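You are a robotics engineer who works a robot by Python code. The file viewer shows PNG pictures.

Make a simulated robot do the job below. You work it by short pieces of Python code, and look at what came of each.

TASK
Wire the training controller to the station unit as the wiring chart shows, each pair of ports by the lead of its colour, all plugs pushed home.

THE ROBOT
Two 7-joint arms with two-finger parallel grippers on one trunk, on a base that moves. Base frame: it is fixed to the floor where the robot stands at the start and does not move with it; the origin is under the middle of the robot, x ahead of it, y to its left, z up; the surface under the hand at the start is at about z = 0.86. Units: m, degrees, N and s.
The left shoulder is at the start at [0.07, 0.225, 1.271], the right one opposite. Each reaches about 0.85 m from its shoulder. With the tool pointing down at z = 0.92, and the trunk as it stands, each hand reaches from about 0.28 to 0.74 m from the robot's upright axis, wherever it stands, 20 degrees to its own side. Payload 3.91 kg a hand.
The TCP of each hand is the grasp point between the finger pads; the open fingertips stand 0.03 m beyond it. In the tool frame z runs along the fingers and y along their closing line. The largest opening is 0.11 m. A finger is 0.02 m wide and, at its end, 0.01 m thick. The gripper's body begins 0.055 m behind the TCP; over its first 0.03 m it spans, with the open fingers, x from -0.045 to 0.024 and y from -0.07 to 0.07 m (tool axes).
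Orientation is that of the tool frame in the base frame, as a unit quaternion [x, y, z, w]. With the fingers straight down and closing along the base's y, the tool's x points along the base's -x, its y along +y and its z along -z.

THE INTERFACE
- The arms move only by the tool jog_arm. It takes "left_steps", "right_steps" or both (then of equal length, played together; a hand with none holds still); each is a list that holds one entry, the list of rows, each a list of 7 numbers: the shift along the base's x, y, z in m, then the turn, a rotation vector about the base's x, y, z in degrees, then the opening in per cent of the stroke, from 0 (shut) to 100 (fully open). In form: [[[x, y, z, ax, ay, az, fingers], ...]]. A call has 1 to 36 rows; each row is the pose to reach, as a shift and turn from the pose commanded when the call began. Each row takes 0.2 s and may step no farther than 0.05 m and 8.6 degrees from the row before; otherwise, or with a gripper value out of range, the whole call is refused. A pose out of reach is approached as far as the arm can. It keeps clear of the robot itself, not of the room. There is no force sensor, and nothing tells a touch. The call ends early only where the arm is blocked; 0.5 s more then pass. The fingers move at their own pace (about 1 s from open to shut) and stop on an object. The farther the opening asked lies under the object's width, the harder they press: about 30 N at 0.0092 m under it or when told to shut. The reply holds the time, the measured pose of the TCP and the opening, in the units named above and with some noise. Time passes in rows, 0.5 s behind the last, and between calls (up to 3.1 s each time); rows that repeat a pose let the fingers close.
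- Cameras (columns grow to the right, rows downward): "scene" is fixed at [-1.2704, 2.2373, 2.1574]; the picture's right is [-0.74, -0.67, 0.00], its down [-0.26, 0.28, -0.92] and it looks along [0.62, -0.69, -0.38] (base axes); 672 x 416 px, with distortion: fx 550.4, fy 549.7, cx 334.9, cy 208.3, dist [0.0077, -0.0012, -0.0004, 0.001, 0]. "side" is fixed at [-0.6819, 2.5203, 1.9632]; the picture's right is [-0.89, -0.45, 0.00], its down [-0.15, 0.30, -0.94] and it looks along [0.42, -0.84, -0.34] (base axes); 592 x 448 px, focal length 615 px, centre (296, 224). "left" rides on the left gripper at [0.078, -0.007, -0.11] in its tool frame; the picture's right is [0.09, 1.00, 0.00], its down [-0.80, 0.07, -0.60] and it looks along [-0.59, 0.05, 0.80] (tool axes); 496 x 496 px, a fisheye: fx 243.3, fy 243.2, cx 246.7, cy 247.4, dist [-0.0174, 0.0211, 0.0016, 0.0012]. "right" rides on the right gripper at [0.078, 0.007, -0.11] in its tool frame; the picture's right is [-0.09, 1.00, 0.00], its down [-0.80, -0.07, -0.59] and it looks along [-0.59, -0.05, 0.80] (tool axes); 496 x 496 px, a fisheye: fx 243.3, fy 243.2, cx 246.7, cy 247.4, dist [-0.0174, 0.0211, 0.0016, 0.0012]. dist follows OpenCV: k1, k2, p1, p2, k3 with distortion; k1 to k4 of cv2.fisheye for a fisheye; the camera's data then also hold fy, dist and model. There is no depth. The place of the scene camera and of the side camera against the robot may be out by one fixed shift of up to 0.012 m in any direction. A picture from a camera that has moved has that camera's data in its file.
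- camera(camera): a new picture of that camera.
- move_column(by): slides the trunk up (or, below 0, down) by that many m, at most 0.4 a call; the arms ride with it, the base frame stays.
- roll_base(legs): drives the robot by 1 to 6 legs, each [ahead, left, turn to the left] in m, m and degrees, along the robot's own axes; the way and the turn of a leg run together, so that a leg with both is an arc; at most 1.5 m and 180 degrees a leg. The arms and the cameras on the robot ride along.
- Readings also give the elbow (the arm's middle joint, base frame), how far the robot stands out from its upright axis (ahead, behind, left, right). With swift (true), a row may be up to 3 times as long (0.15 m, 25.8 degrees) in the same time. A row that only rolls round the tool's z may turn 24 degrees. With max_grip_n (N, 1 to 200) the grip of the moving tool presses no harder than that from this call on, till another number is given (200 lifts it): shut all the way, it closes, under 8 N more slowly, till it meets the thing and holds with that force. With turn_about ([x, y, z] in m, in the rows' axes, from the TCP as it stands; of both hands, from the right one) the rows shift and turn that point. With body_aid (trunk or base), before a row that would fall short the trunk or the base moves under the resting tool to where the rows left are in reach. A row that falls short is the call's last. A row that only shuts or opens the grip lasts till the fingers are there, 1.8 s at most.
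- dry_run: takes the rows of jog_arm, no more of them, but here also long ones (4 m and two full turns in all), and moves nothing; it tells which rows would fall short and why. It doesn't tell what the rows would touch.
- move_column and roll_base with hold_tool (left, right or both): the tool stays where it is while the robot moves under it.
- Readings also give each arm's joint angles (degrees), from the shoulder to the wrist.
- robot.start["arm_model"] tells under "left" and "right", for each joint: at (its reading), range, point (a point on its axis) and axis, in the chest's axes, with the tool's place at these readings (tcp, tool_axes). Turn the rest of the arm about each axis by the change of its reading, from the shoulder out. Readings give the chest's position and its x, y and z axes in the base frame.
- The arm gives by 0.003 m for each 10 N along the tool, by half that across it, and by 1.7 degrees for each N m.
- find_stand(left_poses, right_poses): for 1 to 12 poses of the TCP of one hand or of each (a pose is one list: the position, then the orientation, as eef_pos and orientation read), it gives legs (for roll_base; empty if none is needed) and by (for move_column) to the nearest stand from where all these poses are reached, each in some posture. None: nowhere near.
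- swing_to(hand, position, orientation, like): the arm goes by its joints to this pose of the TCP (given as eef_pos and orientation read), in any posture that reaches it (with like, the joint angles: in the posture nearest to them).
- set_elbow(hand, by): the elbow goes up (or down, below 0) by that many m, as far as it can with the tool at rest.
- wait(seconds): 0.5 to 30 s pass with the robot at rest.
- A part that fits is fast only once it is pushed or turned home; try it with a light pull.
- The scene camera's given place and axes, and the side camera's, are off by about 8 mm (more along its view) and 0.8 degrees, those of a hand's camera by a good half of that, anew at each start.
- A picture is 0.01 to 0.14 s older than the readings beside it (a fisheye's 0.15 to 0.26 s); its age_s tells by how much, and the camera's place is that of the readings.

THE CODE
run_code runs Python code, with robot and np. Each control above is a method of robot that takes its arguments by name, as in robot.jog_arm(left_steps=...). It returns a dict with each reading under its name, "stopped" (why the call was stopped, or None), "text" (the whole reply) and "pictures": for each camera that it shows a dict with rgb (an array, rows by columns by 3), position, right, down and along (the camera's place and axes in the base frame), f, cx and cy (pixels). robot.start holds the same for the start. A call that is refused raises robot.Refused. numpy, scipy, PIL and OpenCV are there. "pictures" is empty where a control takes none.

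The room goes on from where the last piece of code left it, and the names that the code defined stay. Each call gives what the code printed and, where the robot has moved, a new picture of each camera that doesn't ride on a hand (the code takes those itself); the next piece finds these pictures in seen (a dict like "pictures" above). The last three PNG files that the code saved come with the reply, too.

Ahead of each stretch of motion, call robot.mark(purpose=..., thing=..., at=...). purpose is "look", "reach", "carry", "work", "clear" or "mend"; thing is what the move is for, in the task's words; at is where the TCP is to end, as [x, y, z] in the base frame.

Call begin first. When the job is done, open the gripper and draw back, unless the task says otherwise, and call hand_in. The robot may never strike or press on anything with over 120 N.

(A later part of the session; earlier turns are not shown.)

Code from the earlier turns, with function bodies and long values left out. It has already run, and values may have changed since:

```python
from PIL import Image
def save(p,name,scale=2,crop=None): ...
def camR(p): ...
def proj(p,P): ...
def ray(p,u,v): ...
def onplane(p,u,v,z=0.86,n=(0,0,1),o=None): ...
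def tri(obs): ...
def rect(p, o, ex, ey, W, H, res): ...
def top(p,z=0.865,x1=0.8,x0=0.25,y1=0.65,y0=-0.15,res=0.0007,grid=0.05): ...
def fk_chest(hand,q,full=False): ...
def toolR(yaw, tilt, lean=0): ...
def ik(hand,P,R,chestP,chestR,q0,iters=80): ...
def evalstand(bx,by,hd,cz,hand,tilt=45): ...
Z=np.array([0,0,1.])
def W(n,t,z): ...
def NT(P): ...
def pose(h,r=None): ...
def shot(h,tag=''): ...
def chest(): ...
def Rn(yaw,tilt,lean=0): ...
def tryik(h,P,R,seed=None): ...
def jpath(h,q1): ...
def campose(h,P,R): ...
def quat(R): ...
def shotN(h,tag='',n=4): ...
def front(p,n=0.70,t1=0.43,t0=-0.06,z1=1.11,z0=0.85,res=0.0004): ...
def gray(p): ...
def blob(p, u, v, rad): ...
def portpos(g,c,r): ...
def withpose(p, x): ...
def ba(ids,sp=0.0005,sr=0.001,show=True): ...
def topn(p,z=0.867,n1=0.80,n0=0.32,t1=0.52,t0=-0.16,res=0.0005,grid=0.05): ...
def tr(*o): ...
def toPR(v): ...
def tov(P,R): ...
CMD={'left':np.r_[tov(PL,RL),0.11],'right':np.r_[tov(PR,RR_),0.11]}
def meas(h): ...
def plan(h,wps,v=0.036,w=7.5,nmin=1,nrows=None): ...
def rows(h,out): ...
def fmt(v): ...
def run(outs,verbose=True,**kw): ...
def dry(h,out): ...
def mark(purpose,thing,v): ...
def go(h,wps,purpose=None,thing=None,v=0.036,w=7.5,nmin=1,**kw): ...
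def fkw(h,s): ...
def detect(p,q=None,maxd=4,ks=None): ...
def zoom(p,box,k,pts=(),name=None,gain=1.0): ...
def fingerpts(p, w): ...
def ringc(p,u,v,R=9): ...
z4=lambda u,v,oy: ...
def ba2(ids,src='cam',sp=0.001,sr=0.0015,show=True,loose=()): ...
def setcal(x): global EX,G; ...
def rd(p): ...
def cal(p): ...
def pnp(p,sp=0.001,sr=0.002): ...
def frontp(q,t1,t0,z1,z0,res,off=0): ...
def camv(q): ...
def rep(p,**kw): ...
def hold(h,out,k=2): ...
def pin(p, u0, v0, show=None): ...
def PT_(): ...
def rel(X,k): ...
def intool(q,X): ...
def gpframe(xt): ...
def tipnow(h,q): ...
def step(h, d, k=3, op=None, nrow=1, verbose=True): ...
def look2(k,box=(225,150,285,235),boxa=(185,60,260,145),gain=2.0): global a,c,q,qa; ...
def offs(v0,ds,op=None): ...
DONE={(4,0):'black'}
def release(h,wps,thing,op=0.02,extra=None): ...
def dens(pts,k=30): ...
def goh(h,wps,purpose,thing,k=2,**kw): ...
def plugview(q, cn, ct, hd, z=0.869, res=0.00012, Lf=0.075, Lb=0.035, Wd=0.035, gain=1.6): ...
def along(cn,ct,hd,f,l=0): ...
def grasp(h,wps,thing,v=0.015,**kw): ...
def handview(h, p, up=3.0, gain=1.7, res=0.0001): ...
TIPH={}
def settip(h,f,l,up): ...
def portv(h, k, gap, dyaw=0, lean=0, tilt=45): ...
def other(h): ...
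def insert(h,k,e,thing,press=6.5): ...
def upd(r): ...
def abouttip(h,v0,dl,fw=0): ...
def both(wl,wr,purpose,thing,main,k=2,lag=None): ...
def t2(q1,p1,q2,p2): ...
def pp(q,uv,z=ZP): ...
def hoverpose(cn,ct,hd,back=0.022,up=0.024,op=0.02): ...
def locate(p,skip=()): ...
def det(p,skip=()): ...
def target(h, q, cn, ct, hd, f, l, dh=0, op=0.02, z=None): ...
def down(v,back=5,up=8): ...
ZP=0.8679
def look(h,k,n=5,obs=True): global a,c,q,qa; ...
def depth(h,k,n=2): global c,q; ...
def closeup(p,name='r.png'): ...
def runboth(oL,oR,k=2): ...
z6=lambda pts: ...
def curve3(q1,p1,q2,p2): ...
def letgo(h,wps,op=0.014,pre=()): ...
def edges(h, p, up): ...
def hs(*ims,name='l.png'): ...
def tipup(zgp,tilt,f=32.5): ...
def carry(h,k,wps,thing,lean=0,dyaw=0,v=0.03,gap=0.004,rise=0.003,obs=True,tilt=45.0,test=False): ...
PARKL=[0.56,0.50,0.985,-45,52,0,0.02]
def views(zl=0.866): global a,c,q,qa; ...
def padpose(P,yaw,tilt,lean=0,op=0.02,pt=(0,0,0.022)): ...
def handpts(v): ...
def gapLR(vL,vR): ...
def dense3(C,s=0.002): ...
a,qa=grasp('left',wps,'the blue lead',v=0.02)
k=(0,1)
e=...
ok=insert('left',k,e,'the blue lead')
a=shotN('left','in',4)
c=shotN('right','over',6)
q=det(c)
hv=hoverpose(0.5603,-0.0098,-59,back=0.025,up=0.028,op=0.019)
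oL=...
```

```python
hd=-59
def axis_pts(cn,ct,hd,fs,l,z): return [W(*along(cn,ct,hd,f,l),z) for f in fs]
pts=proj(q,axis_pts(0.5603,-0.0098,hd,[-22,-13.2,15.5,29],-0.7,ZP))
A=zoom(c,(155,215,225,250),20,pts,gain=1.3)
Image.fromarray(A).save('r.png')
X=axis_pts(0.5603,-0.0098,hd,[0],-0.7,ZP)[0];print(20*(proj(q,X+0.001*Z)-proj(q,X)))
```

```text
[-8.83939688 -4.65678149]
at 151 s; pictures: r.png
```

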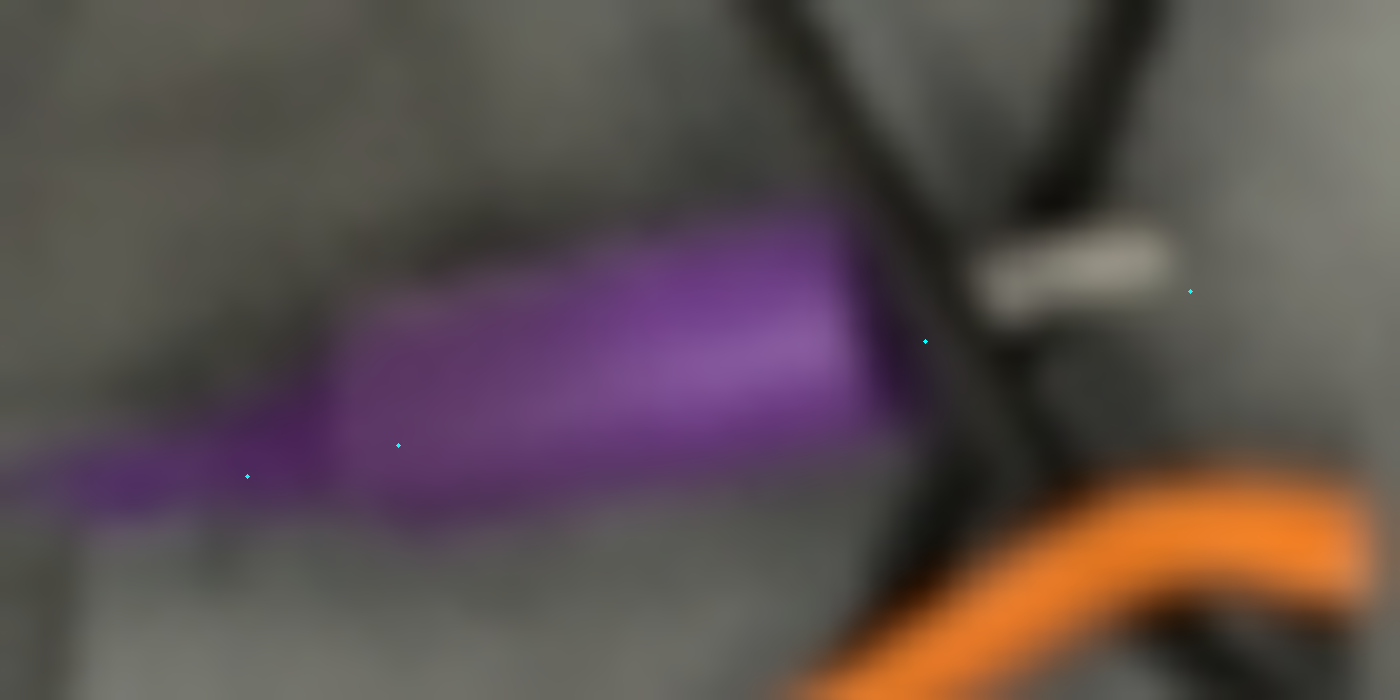

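```python
v=target('left',qa,0.5603,-0.0098,-59,28.5,-0.7,0,op=0.015,z=0.8655);print(fmt(v))
wps=down(v,back=6,up=8);o=plan('left',wps,v=0.015,nmin=4);print(dry('left',o))
a,qa=grasp('left',wps,'the purple lead')
hs(handview('left',a,1.8),name='r.png');save(a,'l.png')
```

```text
[0.5582 -0.0050 0.8655 | -59.0 45.0 0.0 | 0.0150]
every row is in reach
left 6 rows cmd [0.5582 -0.0050 0.8655 | -59.0 45.0 0.0 | 0.0000] meas [0.5585 -0.0065 0.8658 | -58.9 44.6 0.3 | 0.0106] q [48, 10, -76, 83, -32, -33, -118]
left 0 ports rms 0.00 pnp [0.5586 -0.0065 0.8658 | -58.9 44.6 0.3 | 0.0000]
at 152 s; pictures: scene, side, r.png, l.png
```

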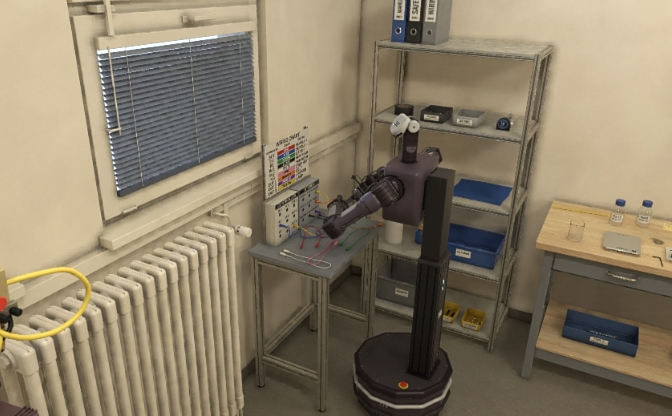

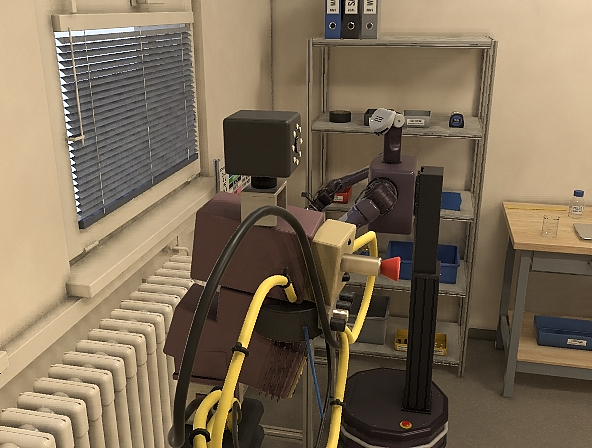

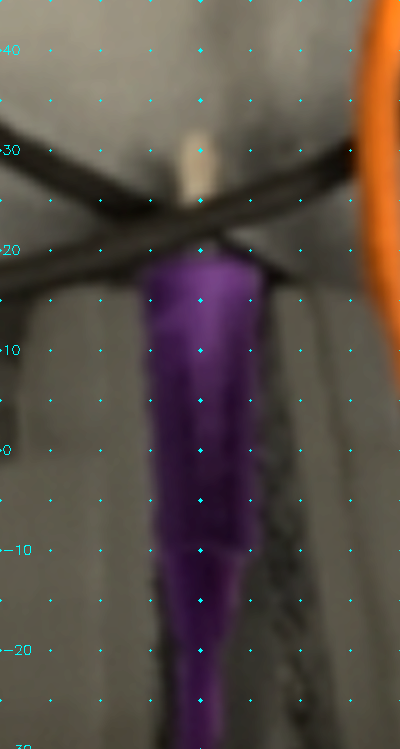

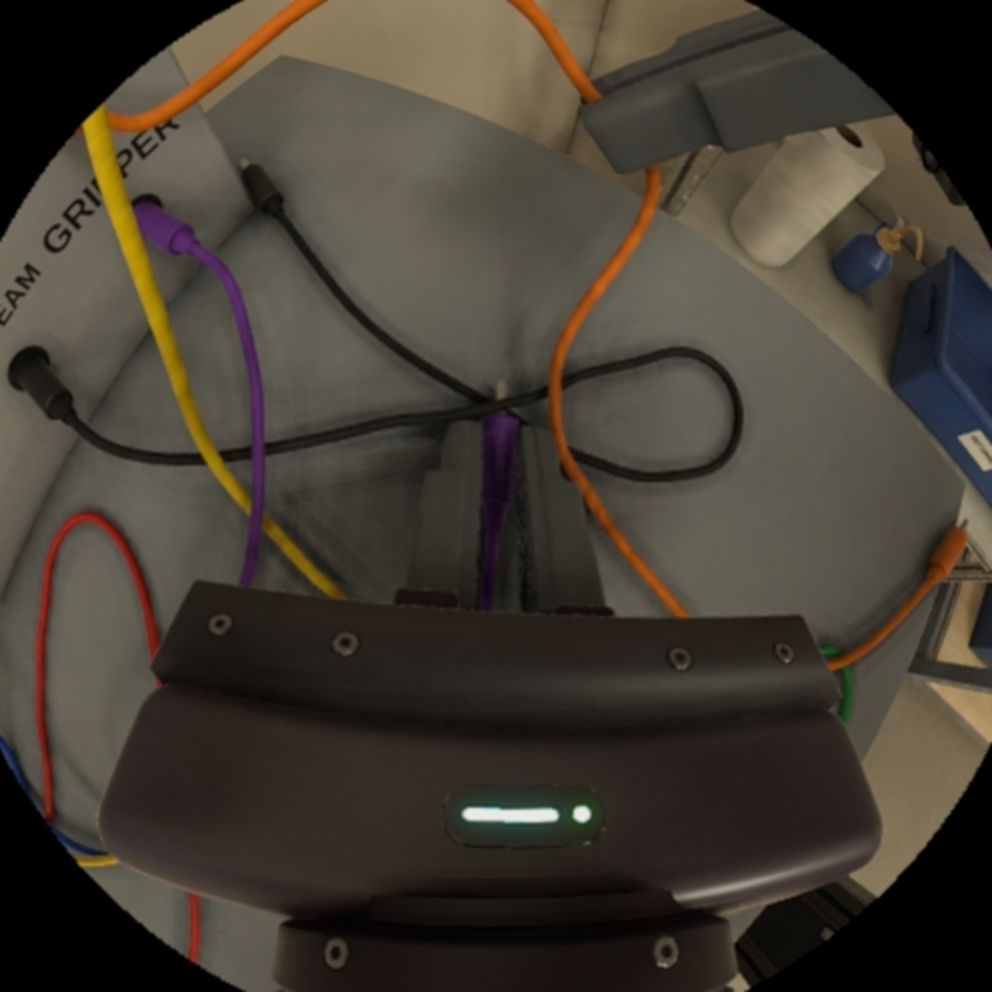

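```python
settip('left',31.7,0.2,2.2)
k=(2,1)
n1,t1=along(CMD['left'][0],CMD['left'][1],-59,-12);n2,t2_=along(CMD['left'][0],CMD['left'][1],-59,-30)
e=carry('left',k,[[n1,t1,0.867,-59,45,0,0],[n2,t2_,0.876,-58,45,0,0],[0.535,0.075,0.93,-50,45,0,0],[0.555,0.16,0.97,-30,45,0,0],[0.61,0.215,0.98,-8,45,0,0]],'the purple lead',v=0.03)
print(e)
```

```text
14 every row is in reach
left 16 rows cmd [0.6765 0.2255 0.9644 | 0.7 45.0 0.0 | 0.0000] meas [0.6777 0.2246 0.9655 | 0.7 44.7 0.1 | 0.0106] q [50, 22, -57, 94, -56, -70, -67]
tip [-2.41  0.44  0.38] [0.6780 0.2259 0.9650 | 0.8 44.6 0.1 | 0.0000] 10 ports rms 0.11
obs box 34 16 3 ports rms 0.04 1 mm up = px [-4.4 -4.5]
[-2.41  0.44  0.38]
at 156 s; pictures: scene, side, r.png, l.png
```

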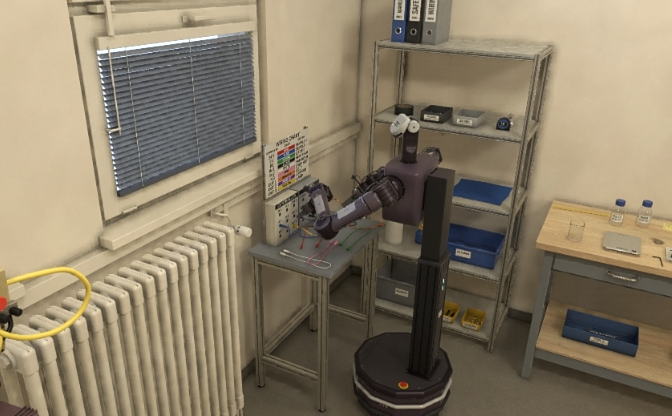

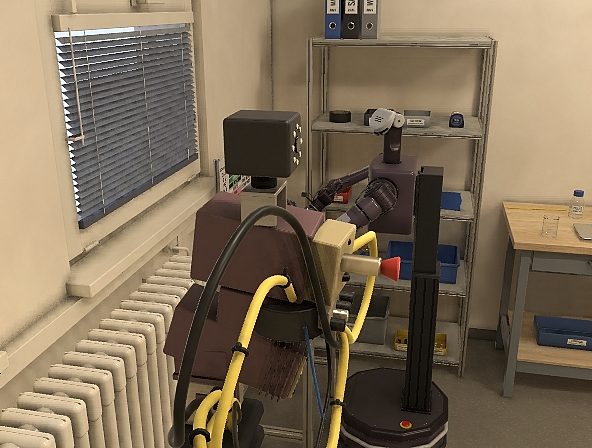

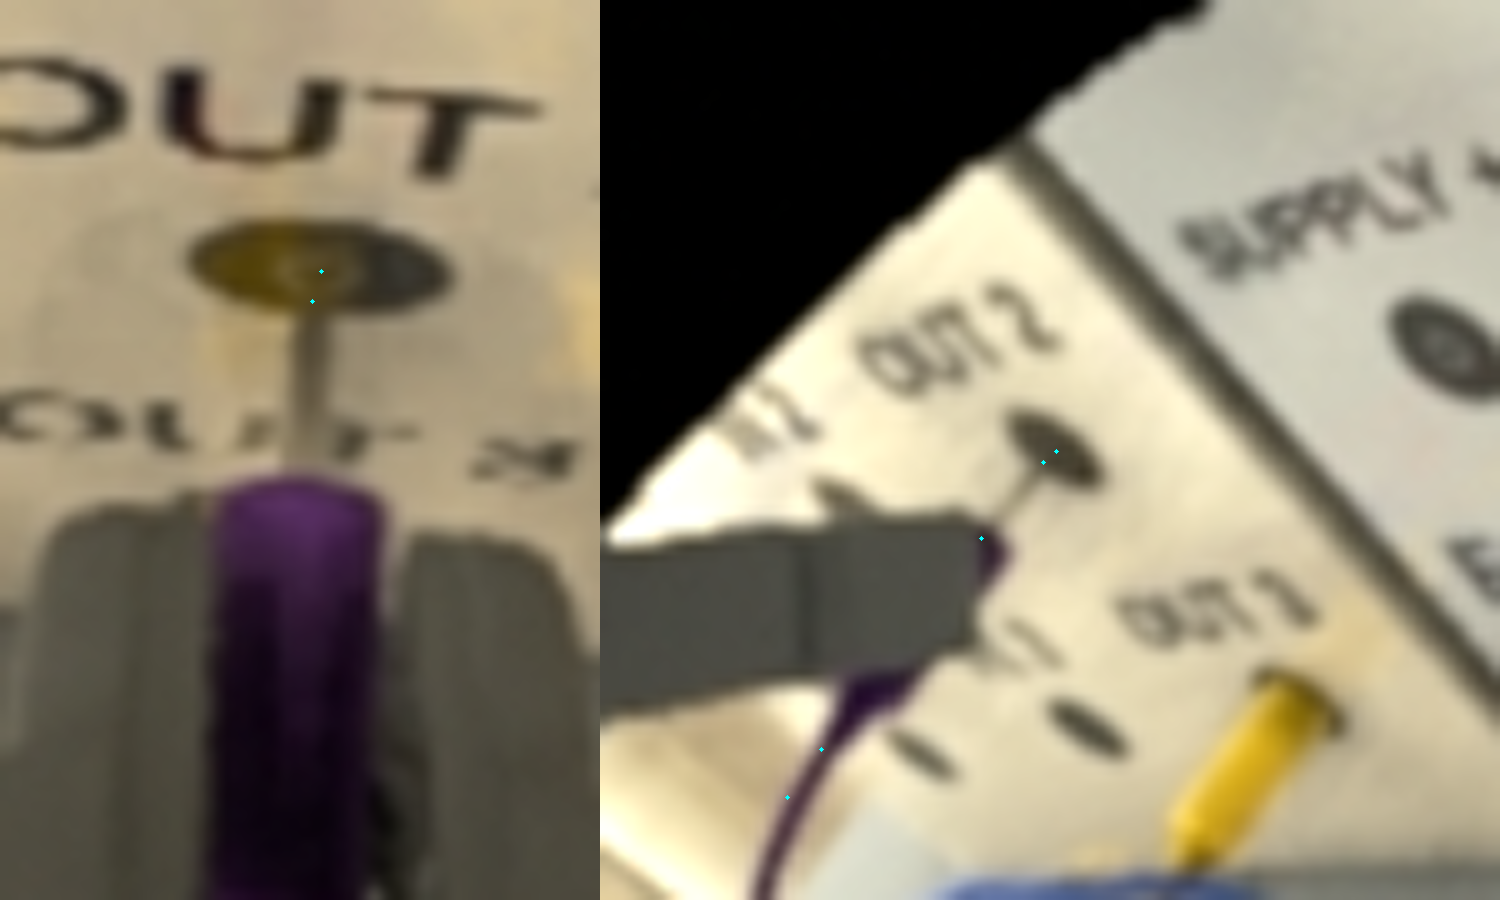

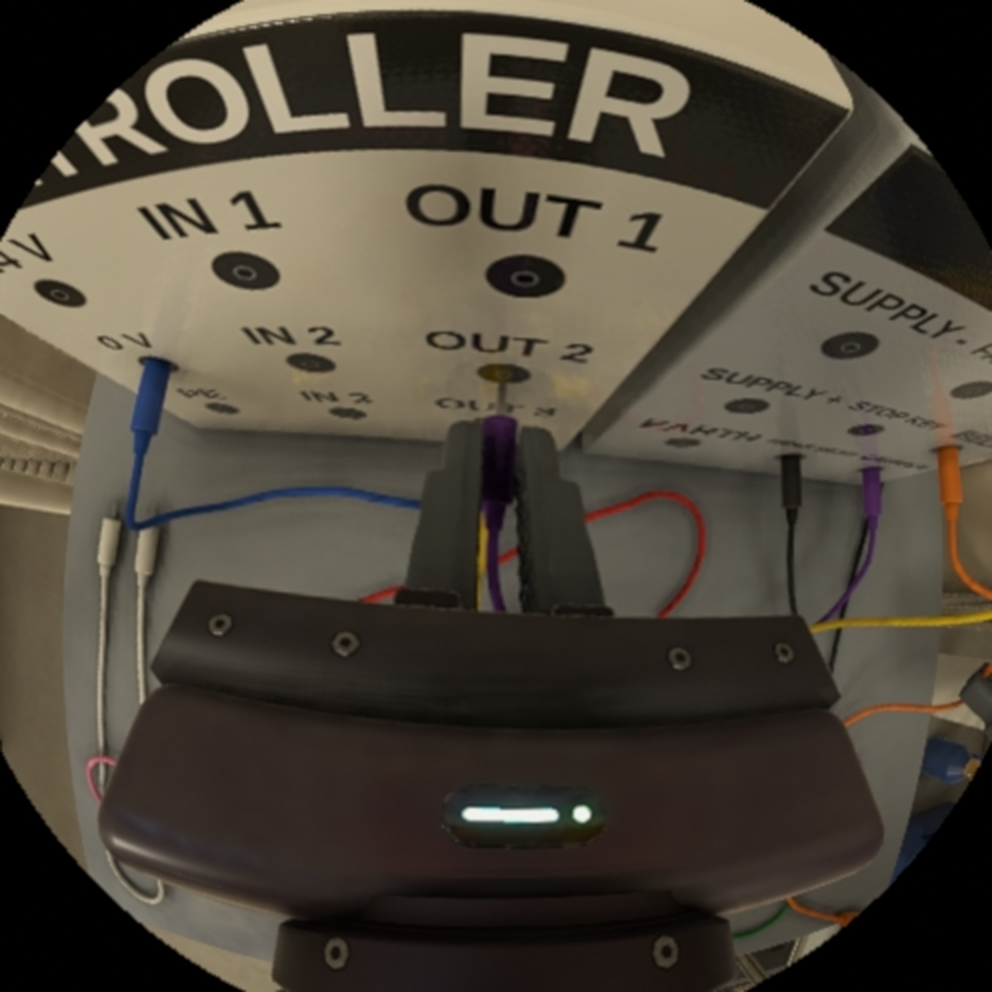

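```python
ok=insert('left',k,e,'the purple lead')
if ok: DONE[k]='purple'
a=shotN('left','in',4);closeup(a,'l.png')
c=shotN('right','over',6);q=det(c);zoom(c,(0,40,220,310),5,name='r.png',gain=1.2)
```

```text
left 5 rows cmd [0.6859 0.2252 0.9640 | 0.7 45.0 0.0 | 0.0000] meas [0.6845 0.2248 0.9651 | 0.9 44.6 0.2 | 0.0106] q [51, 22, -57, 92, -55, -69, -68]
  tip [3.38 0.28 0.56] 10 ports rms 0.12 tilt 44.6
left 5 rows cmd [0.6997 0.2253 0.9640 | 0.7 45.0 0.0 | 0.0000] meas [0.6936 0.2258 0.9657 | 0.7 44.2 0.3 | 0.0106] q [53, 21, -58, 89, -54, -68, -69]
  tip [14.38  0.28  0.46] 8 ports rms 0.15 tilt 44.2
left 3 rows cmd [0.6912 0.2252 0.9640 | 0.7 45.0 0.0 | 0.0000] meas [0.6936 0.2259 0.9654 | 0.9 44.8 0.2 | 0.0106] q [52, 22, -58, 91, -54, -68, -69]
  tip [14.41  0.29  0.48] 8 ports rms 0.13 tilt 44.5
holds
right 4 ports rms 0.06 pnp [0.5805 -0.0897 0.9330 | 27.9 48.0 8.2 | 0.0000]
at 159 s; pictures: scene, side, l.png, r.png
```

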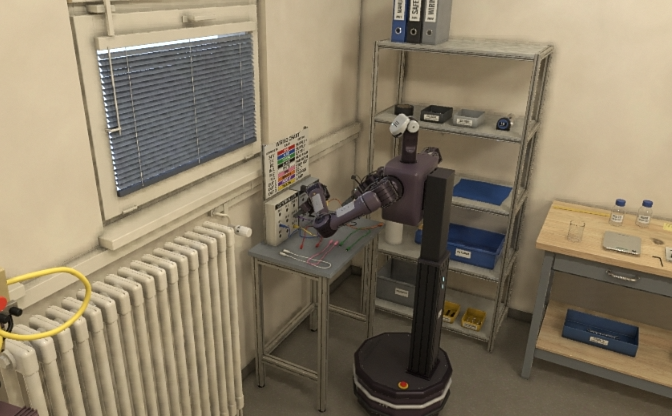

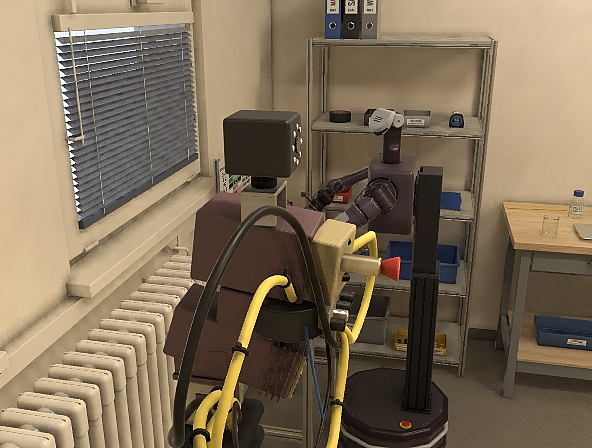

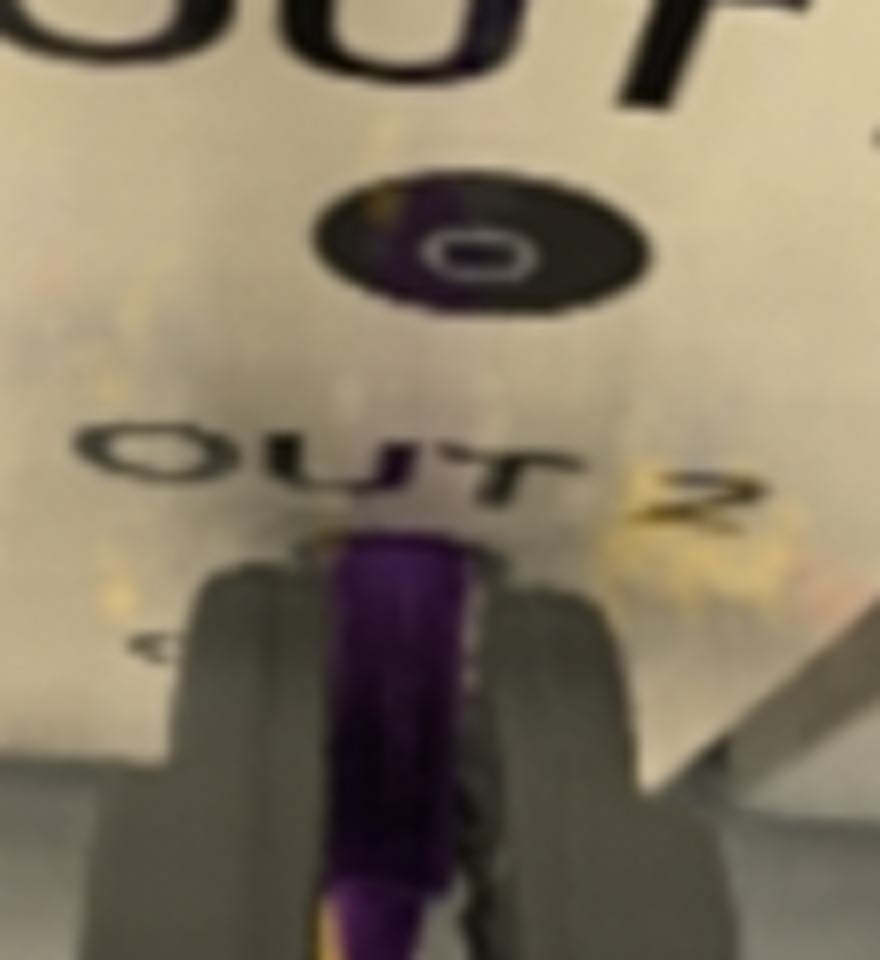

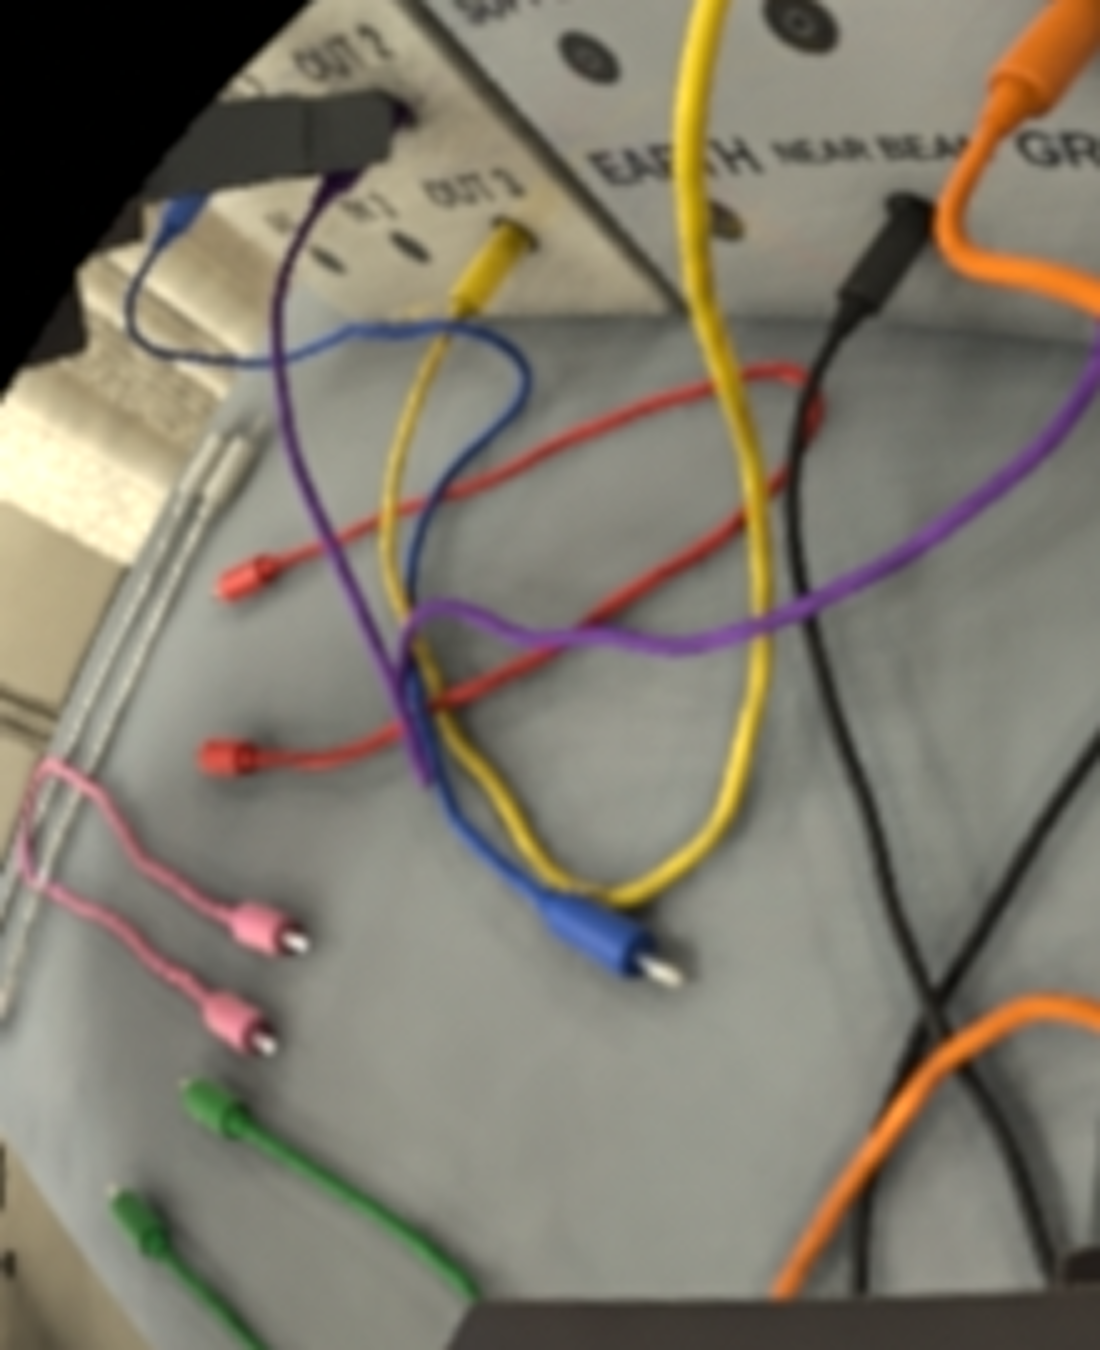

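```python
oL=release('left',[[0.625,0.29,1.025,-12,47,0,0.02],[0.58,0.42,1.015,-35,51,0,0.02],PARKL],'the purple lead')
vr=padpose([0.568,-0.04,0.922],18,48,12,op=0.001)
pre=plan('right',[vr],v=0.016)
hv=hoverpose(0.4355,0.2155,95,back=0.024,up=0.026,op=0.018)
oR=letgo('right',[[0.50,0.02,0.965,45,46,6,0.018],[0.455,0.11,0.94,78,45,0,0.018],hv],op=0.016,pre=pre)
print(len(oL),len(pre),len(oR),dry('left',oL),dry('right',oR))
n=max(len(oL),len(oR));print([float(round(gapLR(oL[min(i,len(oL)-1)],oR[min(i,len(oR)-1)]),2)) for i in range(n)])
i0=len(pre)+4
mark('clear','the purple lead and the orange lead',oL[min(i0,len(oL))-1]);run({'left':oL[:i0],'right':oR[:i0]})
mark('reach','the green lead',oR[-1]);runboth(oL[i0:],oR[i0:])
views()
hs(plugview(q,0.4355,0.2155,95,z=ZP,Lf=0.05),name='p.png')
```

```text
15 6 23 every row is in reach every row is in reach
[0.22, 0.21, 0.2, 0.19, 0.19, 0.21, 0.25, 0.29, 0.33, 0.36, 0.39, 0.41, 0.42, 0.42, 0.42, 0.41, 0.4, 0.38, 0.37, 0.34, 0.32, 0.3, 0.29]
left 10 rows cmd [0.5932 0.3748 1.0203 | -27.7 49.9 0.0 | 0.0200] meas [0.5924 0.3732 1.0237 | -28.0 49.4 0.2 | 0.0196] q [13, 47, -6, 124, -65, -34, -100]
right 10 rows cmd [0.5641 -0.0405 0.9338 | 18.0 48.0 12.0 | 0.0160] meas [0.5658 -0.0392 0.9350 | 17.9 48.0 11.9 | 0.0157] q [21, 80, -48, 122, -19, -19, -87]
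left 15 rows cmd [0.5600 0.5000 0.9850 | -45.0 52.0 0.0 | 0.0200] meas [0.5623 0.5001 0.9854 | -44.9 52.0 0.2 | 0.0196] q [-11, 56, 19, 109, -64, 2, -132]
right 15 rows cmd [0.4376 0.1916 0.8920 | 95.0 45.0 0.0 | 0.0180] meas [0.4375 0.1919 0.8917 | 95.1 44.9 0.2 | 0.0177] q [40, 45, -62, 110, -58, -3, -140]
left 8 ports rms 0.04 pnp [0.5606 0.5020 0.9859 | -44.9 52.0 0.2 | 0.0000]
right 0 ports rms 0.00 pnp [0.4376 0.1919 0.8917 | 95.1 44.9 0.2 | 0.0000]
at 165 s; pictures: scene, side, l.png, r.png, p.png
```

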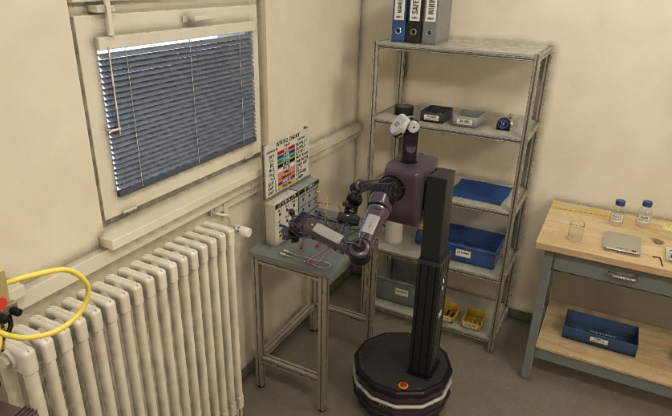

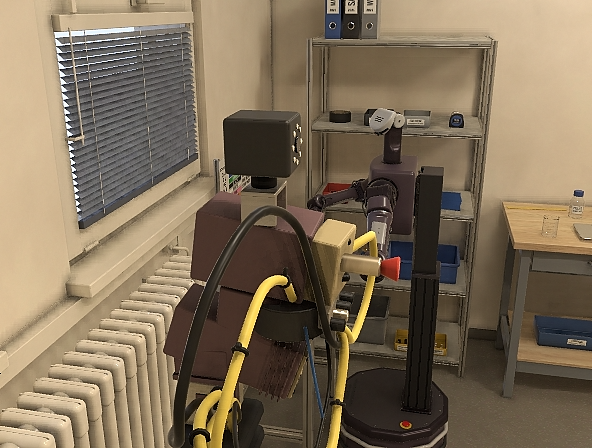

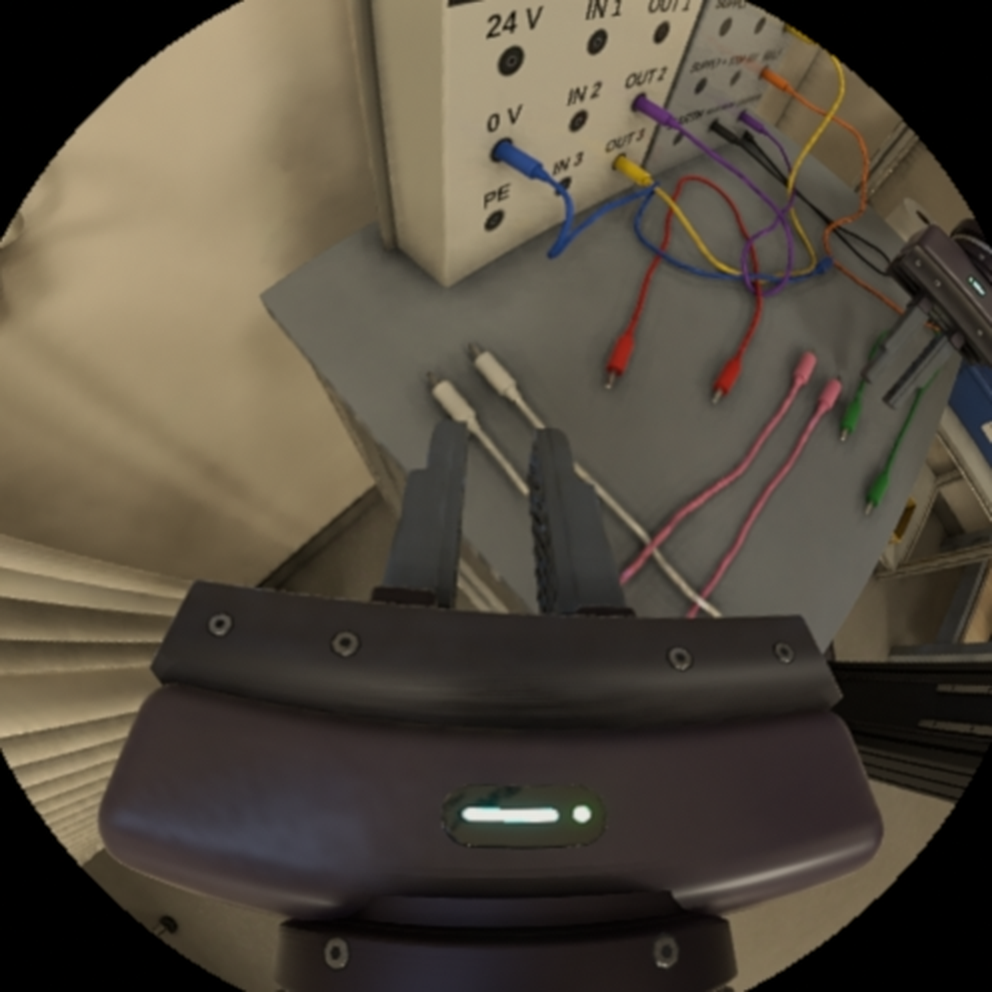

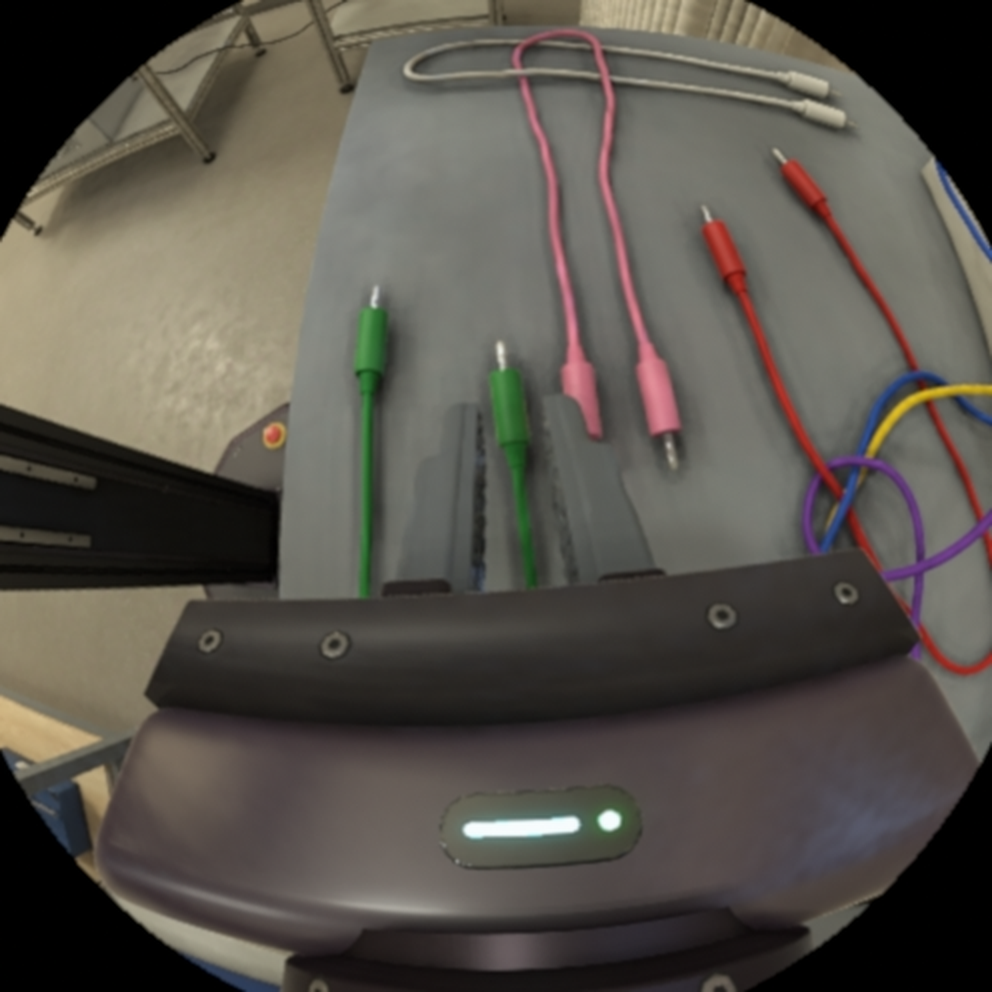

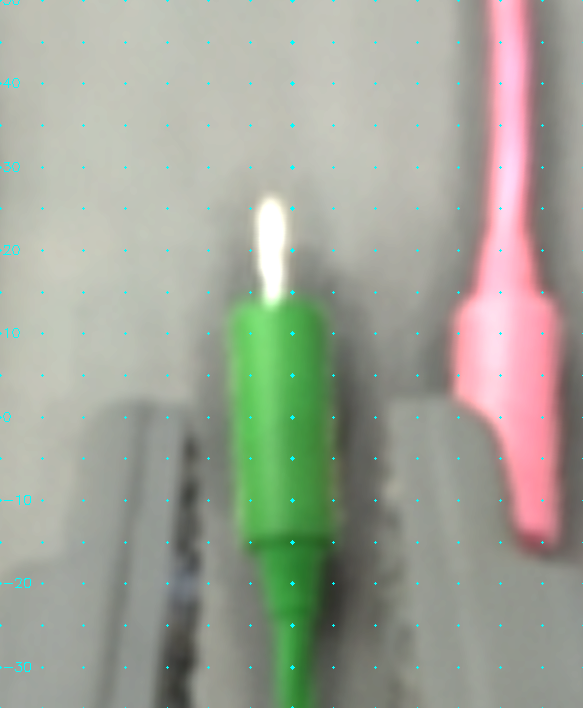

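```python
a=shotN('left','over',8);qa=det(a);c=shotN('right','over',8);q=det(c)
zoom(a,(260,40,480,190),6,name='l.png',gain=1.5);zoom(c,(385,165,496,350),6,name='r.png',gain=1.2)
print('pinkA',pp(q,(674,468)),pp(q,(652,362)))
print('redB',pp(q,(704,207)),pp(q,(733,276)),'redA',pp(q,(775,151)),pp(q,(818,203)))
```

```text
left 8 ports rms 0.04 pnp [0.5606 0.5020 0.9860 | -44.9 52.0 0.2 | 0.0000]
right 0 ports rms 0.00 pnp [0.4376 0.1919 0.8917 | 95.1 44.9 0.2 | 0.0000]
pinkA [0.49530051 0.19171443 0.869     ] [0.48957294 0.23311864 0.869     ]
redB [0.52545361 0.3171707  0.869     ] [0.53190725 0.27775314 0.869     ] redA [0.57981618 0.37122812 0.869     ] [0.59578713 0.33554203 0.869     ]
at 165 s; pictures: l.png, r.png
```

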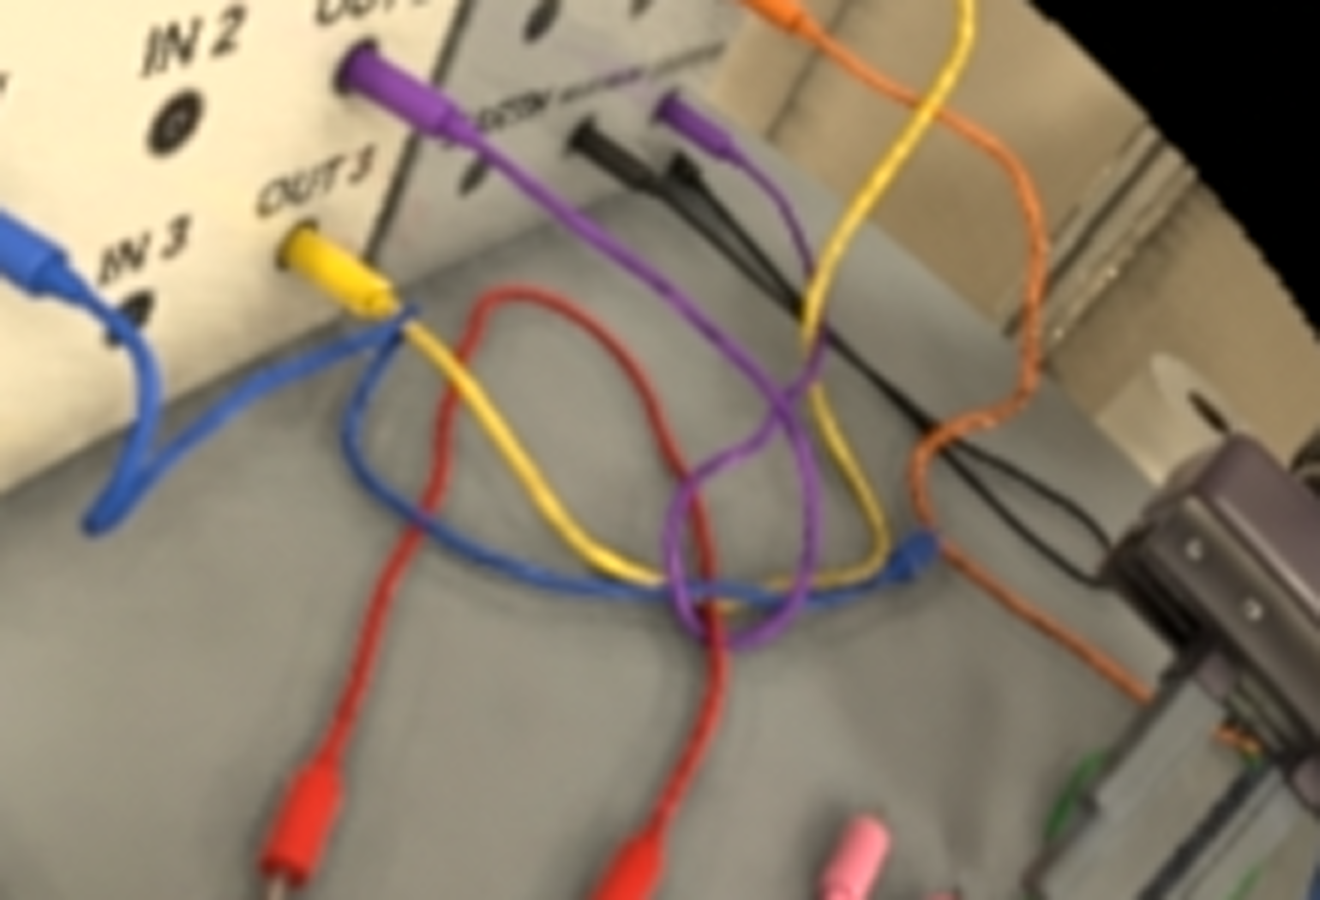

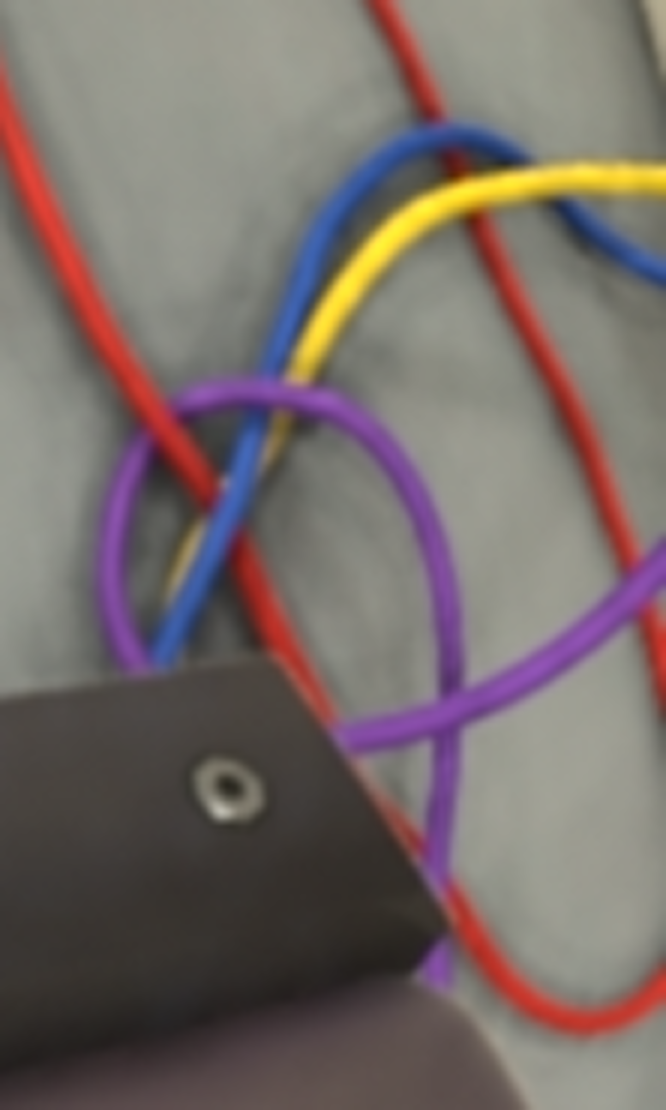

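```python
v=target('right',q,0.4355,0.2155,95,26.6,0.8,2,op=0.016,z=0.8655);print(fmt(v))
wps=down(v);o=plan('right',wps,v=0.015,nmin=4);print(dry('right',o))
c,q=grasp('right',wps,'the green lead')
hs(handview('right',c,1.8),name='r.png')
```

```text
[0.4352 0.2088 0.8655 | 97.0 45.0 0.0 | 0.0160]
every row is in reach
right 6 rows cmd [0.4352 0.2088 0.8655 | 97.0 45.0 0.0 | 0.0000] meas [0.4337 0.2079 0.8653 | 97.1 44.9 0.0 | 0.0108] q [39, 41, -64, 106, -56, -3, -144]
right 0 ports rms 0.00 pnp [0.4338 0.2079 0.8653 | 97.2 44.9 0.1 | 0.0000]
at 167 s; pictures: scene, side, r.png
```

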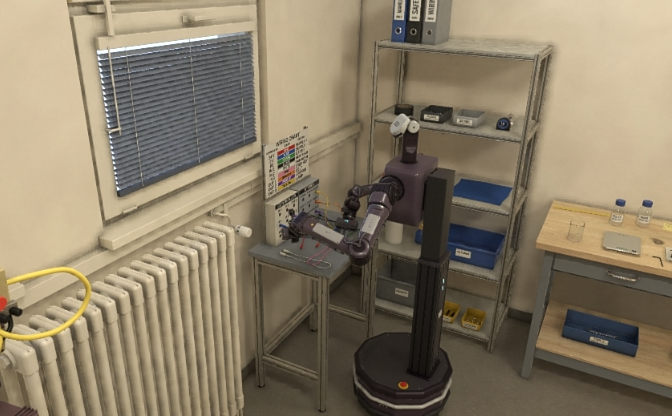

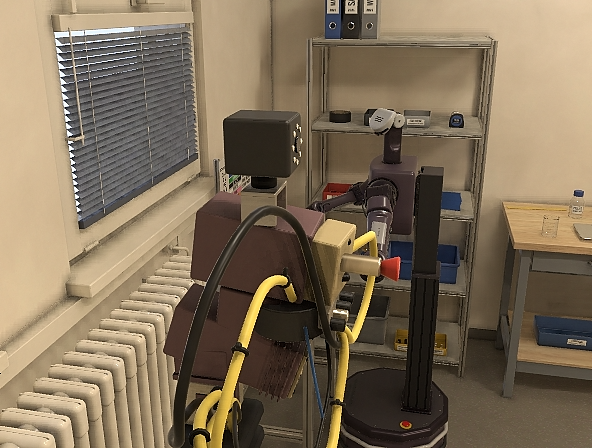

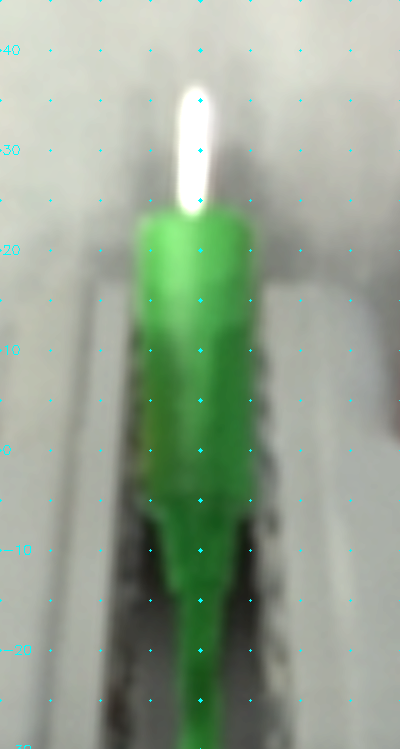

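```python
settip('right',36.4,0.4,2.1)
k=(3,0)
e=carry('right',k,[[0.44,0.208,0.895,93,45,0,0],[0.49,0.18,0.94,62,45,3,0],[0.56,0.14,0.945,26,45,6,0],[0.62,0.131,0.925,6,45,7,0]],'the green lead',lean=7,v=0.03)
print(e)
```

```text
17 every row is in reach
right 19 rows cmd [0.6729 0.1314 0.9044 | 0.7 45.0 7.0 | 0.0000] meas [0.6735 0.1299 0.9042 | 0.6 45.0 7.0 | 0.0108] q [41, 31, -60, 97, -26, -59, -87]
tip [-2.98 -0.28 -0.77] [0.6740 0.1311 0.9037 | 0.8 44.9 7.1 | 0.0000] 4 ports rms 0.05
obs box 294 24 8 ports rms 0.05 1 mm up = px [ 1.7 -4. ]
[-2.98 -0.28 -0.77]
at 171 s; pictures: scene, side, r.png, l.png
```

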